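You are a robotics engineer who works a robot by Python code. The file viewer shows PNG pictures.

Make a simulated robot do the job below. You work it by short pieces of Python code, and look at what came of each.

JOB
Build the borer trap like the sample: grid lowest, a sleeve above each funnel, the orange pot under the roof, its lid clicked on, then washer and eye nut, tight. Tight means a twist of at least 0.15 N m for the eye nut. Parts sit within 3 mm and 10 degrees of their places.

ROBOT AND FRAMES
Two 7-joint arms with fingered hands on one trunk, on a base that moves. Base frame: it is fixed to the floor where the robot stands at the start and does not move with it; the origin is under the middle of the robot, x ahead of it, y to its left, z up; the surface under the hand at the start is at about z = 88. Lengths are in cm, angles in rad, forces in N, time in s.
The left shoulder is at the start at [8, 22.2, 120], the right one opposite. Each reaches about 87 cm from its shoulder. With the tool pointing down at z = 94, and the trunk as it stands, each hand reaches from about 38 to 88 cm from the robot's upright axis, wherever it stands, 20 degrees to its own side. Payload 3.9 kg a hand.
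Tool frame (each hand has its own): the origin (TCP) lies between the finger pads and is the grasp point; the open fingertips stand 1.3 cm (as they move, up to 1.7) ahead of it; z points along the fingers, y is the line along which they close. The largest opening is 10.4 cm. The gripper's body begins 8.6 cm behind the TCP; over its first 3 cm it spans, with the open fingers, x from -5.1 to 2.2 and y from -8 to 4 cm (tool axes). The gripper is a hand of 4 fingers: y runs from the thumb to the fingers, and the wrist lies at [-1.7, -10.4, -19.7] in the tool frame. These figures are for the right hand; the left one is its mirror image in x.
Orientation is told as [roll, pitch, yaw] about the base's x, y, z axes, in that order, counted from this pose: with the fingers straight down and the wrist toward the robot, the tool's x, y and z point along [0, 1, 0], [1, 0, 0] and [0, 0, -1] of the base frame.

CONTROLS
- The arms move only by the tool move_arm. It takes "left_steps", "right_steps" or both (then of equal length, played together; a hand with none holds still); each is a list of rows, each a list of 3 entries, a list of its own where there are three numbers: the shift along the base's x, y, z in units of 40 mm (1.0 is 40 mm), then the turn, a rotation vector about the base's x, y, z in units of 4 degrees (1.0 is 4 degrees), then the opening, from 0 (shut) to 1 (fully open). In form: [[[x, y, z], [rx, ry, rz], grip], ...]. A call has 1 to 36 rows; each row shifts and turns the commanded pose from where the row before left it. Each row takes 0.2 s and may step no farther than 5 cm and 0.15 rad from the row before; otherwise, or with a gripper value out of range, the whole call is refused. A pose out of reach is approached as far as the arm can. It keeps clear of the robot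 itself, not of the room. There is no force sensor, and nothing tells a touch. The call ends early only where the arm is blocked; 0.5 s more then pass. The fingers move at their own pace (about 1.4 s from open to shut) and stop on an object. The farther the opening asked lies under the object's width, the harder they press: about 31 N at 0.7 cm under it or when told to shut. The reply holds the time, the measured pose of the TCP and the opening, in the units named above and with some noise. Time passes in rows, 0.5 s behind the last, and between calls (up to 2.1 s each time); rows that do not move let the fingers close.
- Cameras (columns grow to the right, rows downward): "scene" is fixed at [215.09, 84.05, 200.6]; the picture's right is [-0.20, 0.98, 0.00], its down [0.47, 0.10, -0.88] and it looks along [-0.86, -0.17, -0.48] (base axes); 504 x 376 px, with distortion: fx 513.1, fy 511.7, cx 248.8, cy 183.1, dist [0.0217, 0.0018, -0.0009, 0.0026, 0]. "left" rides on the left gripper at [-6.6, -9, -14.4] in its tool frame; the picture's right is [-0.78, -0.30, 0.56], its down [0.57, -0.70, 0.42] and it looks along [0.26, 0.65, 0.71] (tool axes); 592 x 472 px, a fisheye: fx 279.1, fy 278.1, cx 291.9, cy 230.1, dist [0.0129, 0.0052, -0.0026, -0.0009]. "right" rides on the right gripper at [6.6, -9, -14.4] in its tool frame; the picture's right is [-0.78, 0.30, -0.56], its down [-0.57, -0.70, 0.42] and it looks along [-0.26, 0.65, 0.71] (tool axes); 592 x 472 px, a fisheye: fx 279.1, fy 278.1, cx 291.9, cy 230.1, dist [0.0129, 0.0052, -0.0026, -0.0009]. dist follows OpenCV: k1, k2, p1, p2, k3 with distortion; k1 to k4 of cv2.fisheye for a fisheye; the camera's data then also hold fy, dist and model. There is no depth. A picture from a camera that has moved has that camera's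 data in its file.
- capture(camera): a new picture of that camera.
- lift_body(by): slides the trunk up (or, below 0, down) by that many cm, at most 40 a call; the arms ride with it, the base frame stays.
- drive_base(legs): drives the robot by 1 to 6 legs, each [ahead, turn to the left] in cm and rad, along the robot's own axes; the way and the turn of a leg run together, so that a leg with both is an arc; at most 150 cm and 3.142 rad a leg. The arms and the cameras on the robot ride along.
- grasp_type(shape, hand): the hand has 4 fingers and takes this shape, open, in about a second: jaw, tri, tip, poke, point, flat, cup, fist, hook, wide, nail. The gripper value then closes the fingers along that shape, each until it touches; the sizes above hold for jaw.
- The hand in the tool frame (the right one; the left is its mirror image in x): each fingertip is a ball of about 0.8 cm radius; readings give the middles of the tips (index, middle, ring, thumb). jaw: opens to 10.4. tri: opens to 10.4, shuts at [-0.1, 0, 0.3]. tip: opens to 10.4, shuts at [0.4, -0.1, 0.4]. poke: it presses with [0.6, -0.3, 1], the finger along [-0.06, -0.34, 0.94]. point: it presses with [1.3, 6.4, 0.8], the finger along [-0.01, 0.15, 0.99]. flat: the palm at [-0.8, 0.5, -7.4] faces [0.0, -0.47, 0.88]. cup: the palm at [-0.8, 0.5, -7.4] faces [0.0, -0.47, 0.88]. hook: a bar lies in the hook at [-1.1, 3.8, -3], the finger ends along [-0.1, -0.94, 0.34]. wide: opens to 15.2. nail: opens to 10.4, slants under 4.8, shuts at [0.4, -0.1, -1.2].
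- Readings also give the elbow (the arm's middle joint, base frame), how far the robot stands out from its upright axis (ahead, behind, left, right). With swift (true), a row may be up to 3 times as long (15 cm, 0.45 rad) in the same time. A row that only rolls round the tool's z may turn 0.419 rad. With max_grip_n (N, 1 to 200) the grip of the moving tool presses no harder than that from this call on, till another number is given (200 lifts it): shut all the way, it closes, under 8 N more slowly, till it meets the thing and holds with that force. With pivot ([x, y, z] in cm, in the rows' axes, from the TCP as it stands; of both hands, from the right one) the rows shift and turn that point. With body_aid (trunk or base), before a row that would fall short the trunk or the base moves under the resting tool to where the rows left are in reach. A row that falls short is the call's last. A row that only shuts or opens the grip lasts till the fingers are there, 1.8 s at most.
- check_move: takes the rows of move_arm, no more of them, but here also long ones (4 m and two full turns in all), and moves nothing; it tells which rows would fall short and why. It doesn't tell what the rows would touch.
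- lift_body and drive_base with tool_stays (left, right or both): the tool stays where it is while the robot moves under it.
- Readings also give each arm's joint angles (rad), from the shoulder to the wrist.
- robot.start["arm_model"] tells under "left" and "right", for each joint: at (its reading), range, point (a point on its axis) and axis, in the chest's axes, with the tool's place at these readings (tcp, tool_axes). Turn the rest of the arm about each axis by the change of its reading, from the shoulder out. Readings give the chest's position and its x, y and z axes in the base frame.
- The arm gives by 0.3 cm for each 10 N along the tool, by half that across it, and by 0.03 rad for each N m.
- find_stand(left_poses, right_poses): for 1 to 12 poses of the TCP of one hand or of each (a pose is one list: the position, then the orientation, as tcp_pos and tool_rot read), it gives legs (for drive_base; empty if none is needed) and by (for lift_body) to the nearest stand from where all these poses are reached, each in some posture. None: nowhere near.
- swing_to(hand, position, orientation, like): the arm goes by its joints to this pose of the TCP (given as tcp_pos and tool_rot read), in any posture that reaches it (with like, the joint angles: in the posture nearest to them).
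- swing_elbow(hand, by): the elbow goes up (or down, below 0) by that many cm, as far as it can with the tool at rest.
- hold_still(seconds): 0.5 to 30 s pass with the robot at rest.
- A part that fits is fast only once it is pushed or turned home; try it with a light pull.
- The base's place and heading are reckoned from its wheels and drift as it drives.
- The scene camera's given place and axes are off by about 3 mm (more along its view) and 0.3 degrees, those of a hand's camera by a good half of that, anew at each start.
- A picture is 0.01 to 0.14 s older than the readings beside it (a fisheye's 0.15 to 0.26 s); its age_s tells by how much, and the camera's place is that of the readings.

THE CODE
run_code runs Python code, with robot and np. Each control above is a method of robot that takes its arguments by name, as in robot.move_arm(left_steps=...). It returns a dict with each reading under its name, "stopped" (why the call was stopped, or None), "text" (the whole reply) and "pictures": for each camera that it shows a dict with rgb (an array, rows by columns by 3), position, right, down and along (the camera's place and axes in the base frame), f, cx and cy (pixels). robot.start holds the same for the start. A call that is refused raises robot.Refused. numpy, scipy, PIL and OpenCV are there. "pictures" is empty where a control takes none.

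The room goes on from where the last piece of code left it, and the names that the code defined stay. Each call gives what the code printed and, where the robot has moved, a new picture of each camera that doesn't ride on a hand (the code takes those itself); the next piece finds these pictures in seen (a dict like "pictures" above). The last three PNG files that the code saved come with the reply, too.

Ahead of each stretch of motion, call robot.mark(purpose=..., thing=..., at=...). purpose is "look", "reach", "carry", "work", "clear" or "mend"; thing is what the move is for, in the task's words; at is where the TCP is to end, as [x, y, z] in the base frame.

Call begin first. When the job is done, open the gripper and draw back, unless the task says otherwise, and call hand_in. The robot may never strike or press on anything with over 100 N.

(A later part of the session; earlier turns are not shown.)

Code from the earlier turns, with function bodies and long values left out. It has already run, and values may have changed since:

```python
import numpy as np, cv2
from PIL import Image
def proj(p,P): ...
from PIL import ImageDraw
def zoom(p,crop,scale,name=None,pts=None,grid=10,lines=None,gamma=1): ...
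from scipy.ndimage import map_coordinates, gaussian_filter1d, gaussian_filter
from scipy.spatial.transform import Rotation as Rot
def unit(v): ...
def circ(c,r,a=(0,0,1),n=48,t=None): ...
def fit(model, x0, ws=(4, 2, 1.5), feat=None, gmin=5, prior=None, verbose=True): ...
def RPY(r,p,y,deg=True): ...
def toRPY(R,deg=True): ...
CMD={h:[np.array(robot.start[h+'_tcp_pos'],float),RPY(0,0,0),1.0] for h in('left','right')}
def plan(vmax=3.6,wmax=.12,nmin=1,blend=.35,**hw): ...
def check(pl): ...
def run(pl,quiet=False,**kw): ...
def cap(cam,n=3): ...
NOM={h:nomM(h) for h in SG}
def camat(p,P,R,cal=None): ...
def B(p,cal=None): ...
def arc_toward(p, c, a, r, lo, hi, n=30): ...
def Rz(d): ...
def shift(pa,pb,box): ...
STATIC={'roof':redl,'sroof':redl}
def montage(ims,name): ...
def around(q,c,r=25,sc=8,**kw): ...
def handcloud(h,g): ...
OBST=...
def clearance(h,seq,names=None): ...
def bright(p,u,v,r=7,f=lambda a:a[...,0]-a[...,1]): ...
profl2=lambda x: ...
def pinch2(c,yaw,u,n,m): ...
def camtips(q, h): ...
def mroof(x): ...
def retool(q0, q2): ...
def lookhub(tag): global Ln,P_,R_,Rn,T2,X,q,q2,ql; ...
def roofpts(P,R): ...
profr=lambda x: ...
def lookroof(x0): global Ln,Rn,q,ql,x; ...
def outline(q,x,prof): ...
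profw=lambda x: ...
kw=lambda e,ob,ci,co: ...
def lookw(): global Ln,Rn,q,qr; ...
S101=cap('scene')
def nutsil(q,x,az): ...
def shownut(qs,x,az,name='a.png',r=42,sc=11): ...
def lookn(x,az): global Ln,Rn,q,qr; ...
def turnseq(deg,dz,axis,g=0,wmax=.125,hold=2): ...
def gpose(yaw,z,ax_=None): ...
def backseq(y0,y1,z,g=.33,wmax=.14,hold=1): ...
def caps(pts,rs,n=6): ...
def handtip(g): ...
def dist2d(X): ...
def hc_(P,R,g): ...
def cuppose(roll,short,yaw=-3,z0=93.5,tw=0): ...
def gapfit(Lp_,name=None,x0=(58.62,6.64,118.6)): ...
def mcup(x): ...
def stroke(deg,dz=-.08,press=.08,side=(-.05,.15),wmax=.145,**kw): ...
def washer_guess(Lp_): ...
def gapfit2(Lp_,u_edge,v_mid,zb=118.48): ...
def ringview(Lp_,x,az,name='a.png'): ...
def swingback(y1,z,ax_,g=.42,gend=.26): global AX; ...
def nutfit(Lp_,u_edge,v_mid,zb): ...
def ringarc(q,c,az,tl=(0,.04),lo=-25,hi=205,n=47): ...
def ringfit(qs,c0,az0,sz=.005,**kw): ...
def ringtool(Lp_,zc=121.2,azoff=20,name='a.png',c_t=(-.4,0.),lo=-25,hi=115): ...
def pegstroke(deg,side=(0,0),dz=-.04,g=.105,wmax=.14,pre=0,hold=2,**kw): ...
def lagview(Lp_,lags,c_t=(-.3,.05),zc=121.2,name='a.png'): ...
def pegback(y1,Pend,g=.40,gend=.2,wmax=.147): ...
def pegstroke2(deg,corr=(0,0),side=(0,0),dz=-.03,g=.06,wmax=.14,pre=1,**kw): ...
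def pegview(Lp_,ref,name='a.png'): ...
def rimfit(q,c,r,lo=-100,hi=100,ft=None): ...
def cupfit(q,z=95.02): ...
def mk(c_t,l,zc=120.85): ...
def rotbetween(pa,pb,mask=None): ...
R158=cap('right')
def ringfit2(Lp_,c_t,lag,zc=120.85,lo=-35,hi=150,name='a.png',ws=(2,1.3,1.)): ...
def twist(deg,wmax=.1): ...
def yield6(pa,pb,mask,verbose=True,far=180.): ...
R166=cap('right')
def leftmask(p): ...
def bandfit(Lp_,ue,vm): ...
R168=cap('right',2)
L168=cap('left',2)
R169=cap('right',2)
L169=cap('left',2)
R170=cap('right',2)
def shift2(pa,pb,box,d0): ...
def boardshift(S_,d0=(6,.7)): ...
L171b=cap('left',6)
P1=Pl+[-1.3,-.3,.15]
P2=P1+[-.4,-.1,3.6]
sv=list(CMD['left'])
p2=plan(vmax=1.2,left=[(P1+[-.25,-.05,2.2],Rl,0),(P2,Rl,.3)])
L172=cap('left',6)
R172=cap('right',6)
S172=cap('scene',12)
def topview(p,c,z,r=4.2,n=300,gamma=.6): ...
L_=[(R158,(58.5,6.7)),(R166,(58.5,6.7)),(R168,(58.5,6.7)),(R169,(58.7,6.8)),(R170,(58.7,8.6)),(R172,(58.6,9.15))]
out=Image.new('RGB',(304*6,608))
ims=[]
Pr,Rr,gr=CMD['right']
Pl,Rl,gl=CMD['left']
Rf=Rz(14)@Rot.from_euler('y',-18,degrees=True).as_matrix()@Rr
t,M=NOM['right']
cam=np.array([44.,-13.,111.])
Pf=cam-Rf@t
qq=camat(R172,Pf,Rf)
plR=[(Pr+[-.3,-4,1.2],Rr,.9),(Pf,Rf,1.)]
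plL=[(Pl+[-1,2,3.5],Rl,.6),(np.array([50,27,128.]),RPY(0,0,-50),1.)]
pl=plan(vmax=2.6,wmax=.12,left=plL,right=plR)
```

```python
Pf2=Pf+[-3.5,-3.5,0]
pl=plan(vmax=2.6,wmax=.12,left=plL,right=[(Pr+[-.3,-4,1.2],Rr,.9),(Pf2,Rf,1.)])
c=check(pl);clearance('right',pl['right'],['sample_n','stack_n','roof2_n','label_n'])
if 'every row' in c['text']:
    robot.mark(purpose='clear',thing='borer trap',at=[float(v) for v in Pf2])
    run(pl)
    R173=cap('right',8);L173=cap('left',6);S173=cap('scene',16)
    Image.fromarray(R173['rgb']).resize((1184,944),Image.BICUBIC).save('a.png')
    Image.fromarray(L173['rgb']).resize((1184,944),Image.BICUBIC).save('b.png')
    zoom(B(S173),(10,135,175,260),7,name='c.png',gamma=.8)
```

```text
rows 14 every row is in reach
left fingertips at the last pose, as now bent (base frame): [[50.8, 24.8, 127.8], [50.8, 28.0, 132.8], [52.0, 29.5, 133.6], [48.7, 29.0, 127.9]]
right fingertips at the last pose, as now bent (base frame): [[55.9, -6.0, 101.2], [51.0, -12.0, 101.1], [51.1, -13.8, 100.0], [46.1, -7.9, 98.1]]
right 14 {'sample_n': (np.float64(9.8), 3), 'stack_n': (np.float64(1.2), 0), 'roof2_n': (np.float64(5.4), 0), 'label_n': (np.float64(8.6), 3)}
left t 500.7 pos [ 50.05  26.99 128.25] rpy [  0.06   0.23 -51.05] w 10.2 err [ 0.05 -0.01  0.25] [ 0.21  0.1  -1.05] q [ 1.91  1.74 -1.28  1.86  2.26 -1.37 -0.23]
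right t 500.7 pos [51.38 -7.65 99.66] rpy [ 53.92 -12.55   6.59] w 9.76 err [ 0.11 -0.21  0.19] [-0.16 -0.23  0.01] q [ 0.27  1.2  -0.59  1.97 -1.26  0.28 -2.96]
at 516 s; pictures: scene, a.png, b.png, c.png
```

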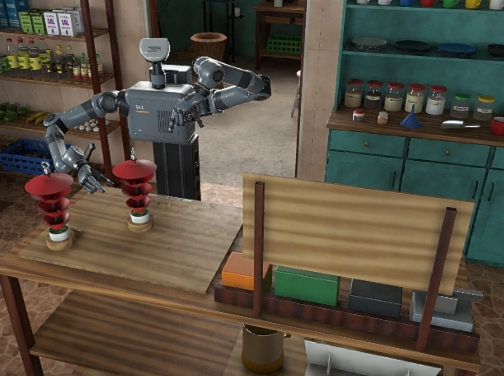

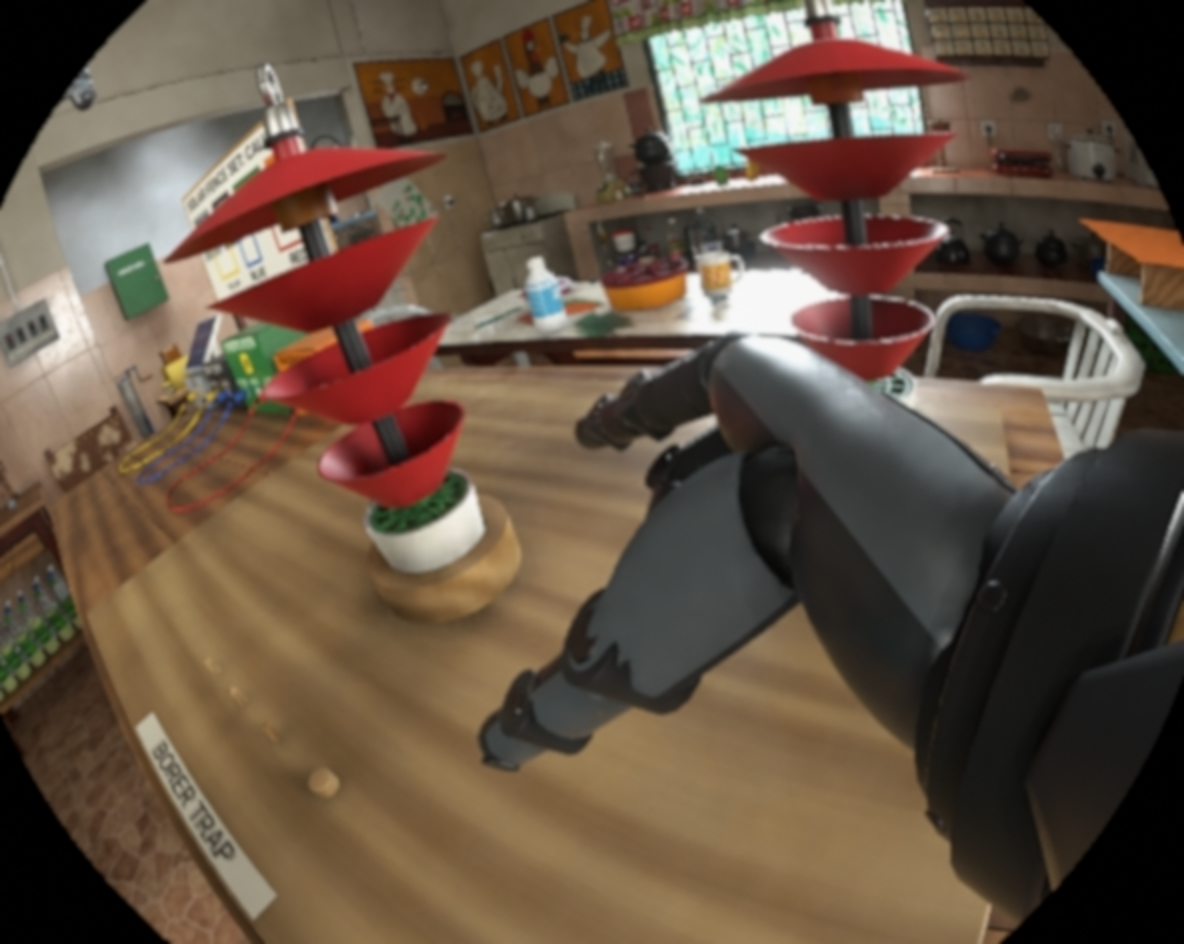

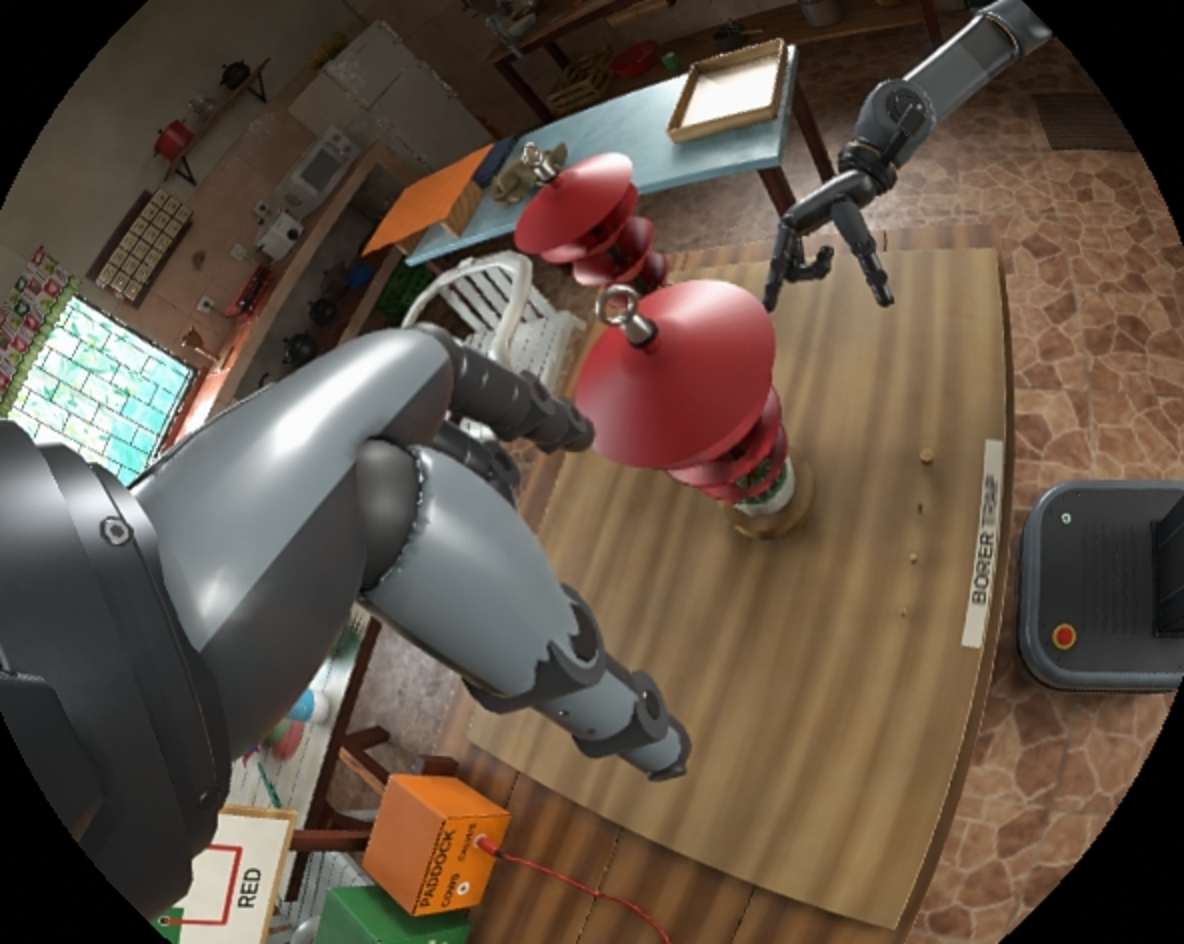

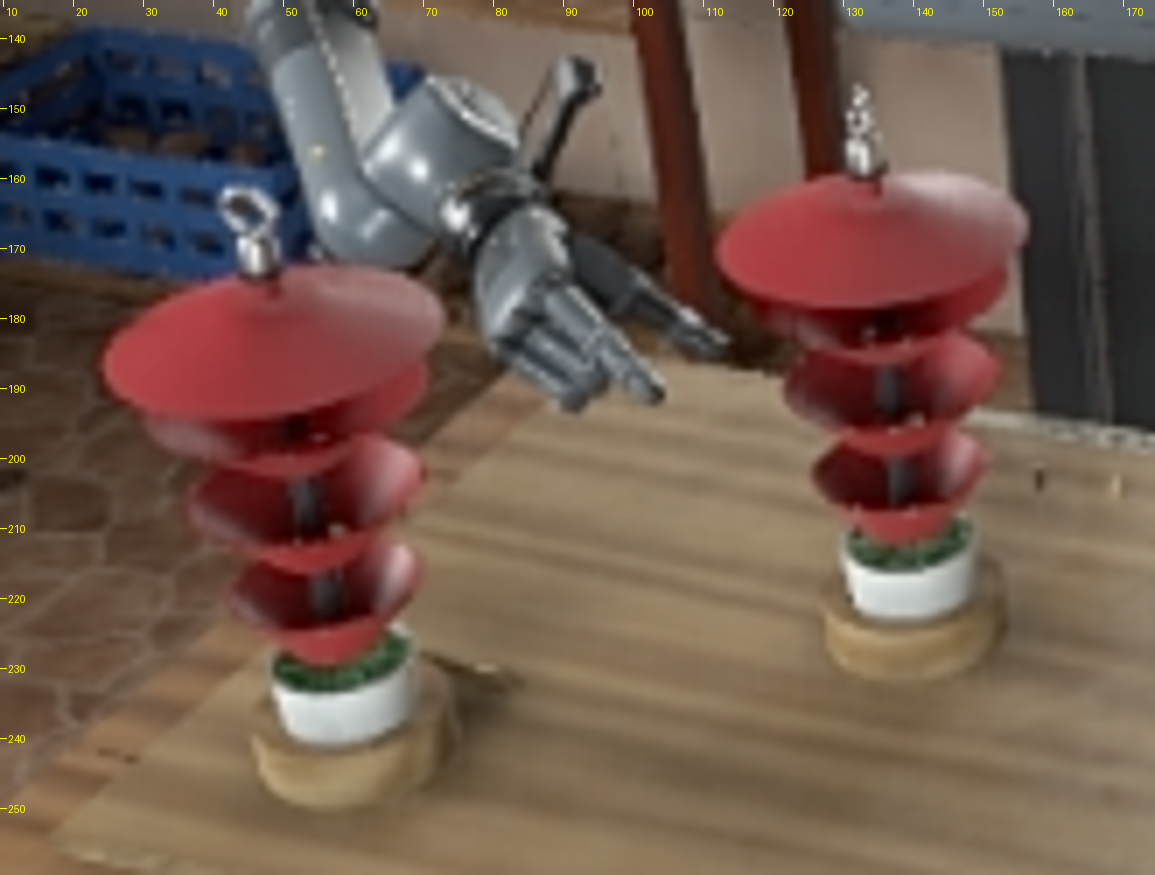

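```python
def sideview(p,c,z0=88.5,z1=123.5,w=9,sc=30,gamma=.65):
    q=B(p);v=unit(np.r_[np.array(c)-q['position'][:2],0]);e=np.array([v[1],-v[0],0])
    s=np.arange(-w,w,1/sc);z=np.arange(z1,z0,-1/sc);S_,Z=np.meshgrid(s,z)
    P=np.r_[c,0]+S_[...,None]*e+Z[...,None]*np.array([0,0,1.]);u=proj(q,P.reshape(-1,3))
    a=np.stack([map_coordinates(q['rgb'][...,k].astype(float),[u[:,1],u[:,0]],order=1) for k in range(3)],-1).reshape(*Z.shape,3)
    im=Image.fromarray((255*(a/255)**gamma).astype(np.uint8));d=ImageDraw.Draw(im)
    for zz in range(int(z0)+1,int(z1)+1):
        y=(z1-zz)*sc;d.line([0,y,14,y],fill='yellow');d.line([im.width-14,y,im.width,y],fill='yellow');d.text((16,y-5),str(zz),fill='yellow')
    return im
q=B(R173);mine=(58.62,9.12);samp_=(75.85,-15.15)
montage([sideview(R173,mine),sideview(R173,samp_)],'a.png')
for nm,c in (('mine',mine),('sample',samp_)):
    o=[]
    for r,z in ((4.8,99.65),(5.8,105.4),(6.8,111.1),(7.96,114.1)):
        m=lambda x:[(B(S173),arc_toward(B(S173),np.r_[x[:2],x[2]],(0,0,1),r,-100,100,40),STATIC['sroof']),(q,circ(np.r_[x[:2],x[2]],r,n=60)[np.r_[0:61]],STATIC['sroof'])]
        x=fit(m,np.r_[c,z],ws=(2,1.3,1),gmin=6,verbose=False);o.append(x.round(2).tolist())
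    print(nm,o)
print('board',boardshift(S173));print({k:shift(S101,S173,b).round(2) for k,b in dict(orangebox=(224,256,268,290),panel=(246,180,300,255),rail=(216,288,300,312)).items()})
montage([zoom(B(k),(170,190,330,320),4,gamma=.8) for k in (S101,S173)],'b.png')
```

```text
mine [[58.6, 9.29, 99.81], [58.46, 9.32, 105.38], [58.2, 9.1, 111.06], [58.71, 9.35, 114.14]]
sample [[76.11, -15.1, 99.56], [75.8, -15.29, 105.35], [75.46, -15.57, 111.07], [76.04, -15.12, 114.3]]
board {'sample': array([-0.32,  2.39]), 'base': array([0.02, 2.5 ]), 'pegs': array([0.05, 2.75]), 'corner': array([-0.  ,  2.46])}
{'orangebox': array([ 0.02, -0.13]), 'panel': array([0.  , 0.01]), 'rail': array([-0.04, -0.06])}
at 516 s; pictures: a.png, b.png
```

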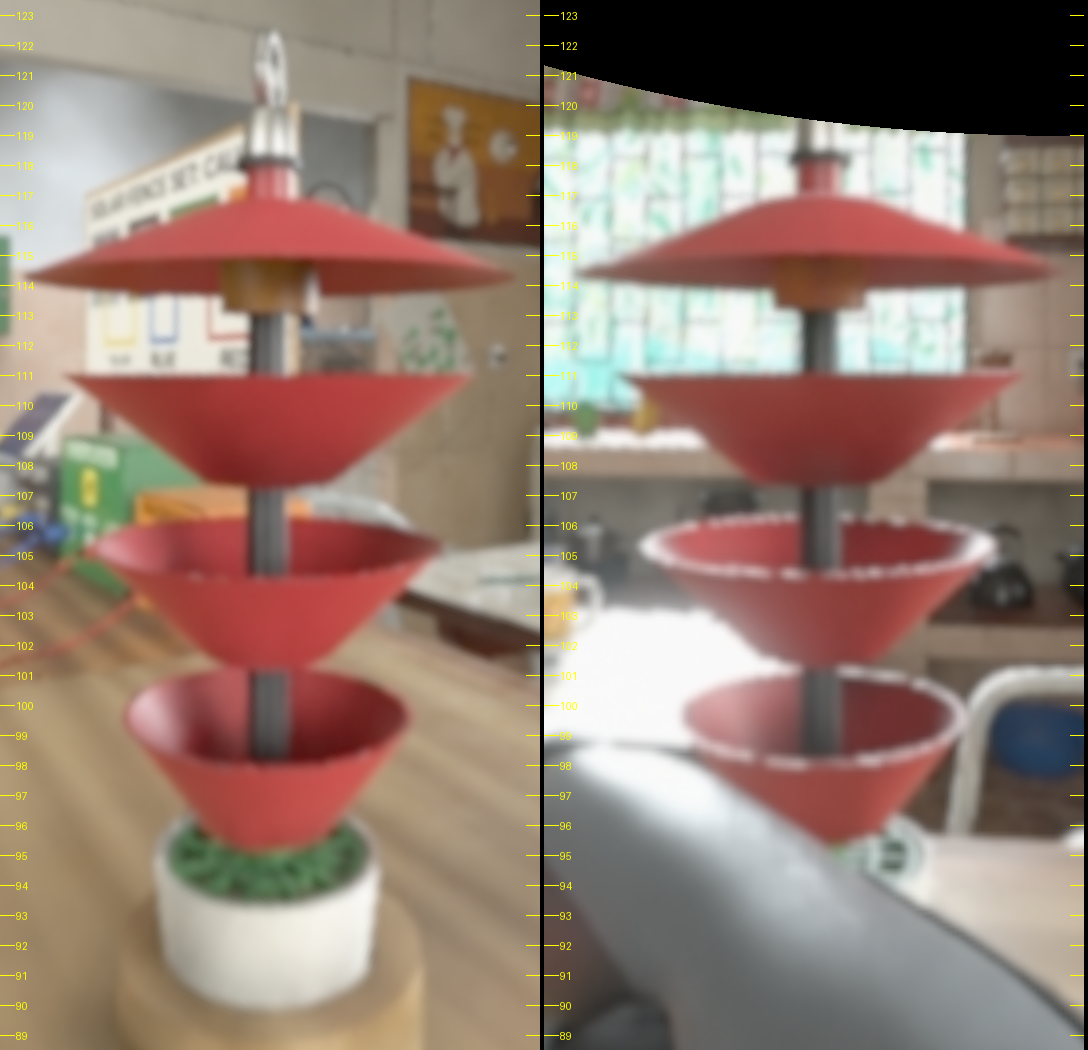

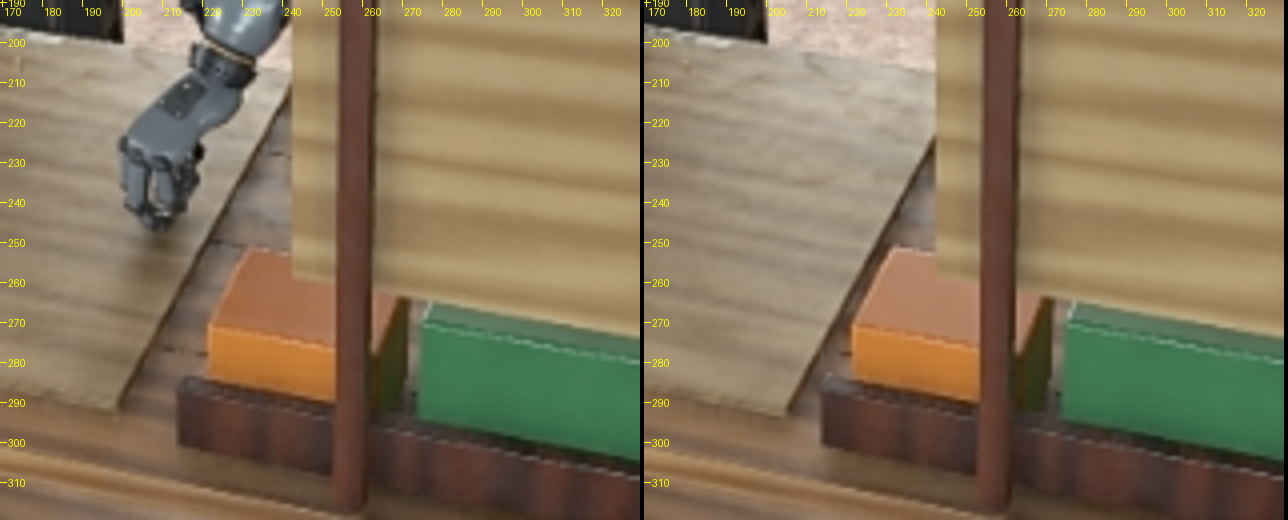

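Request:
hand_in()

```text
Handed in.
```

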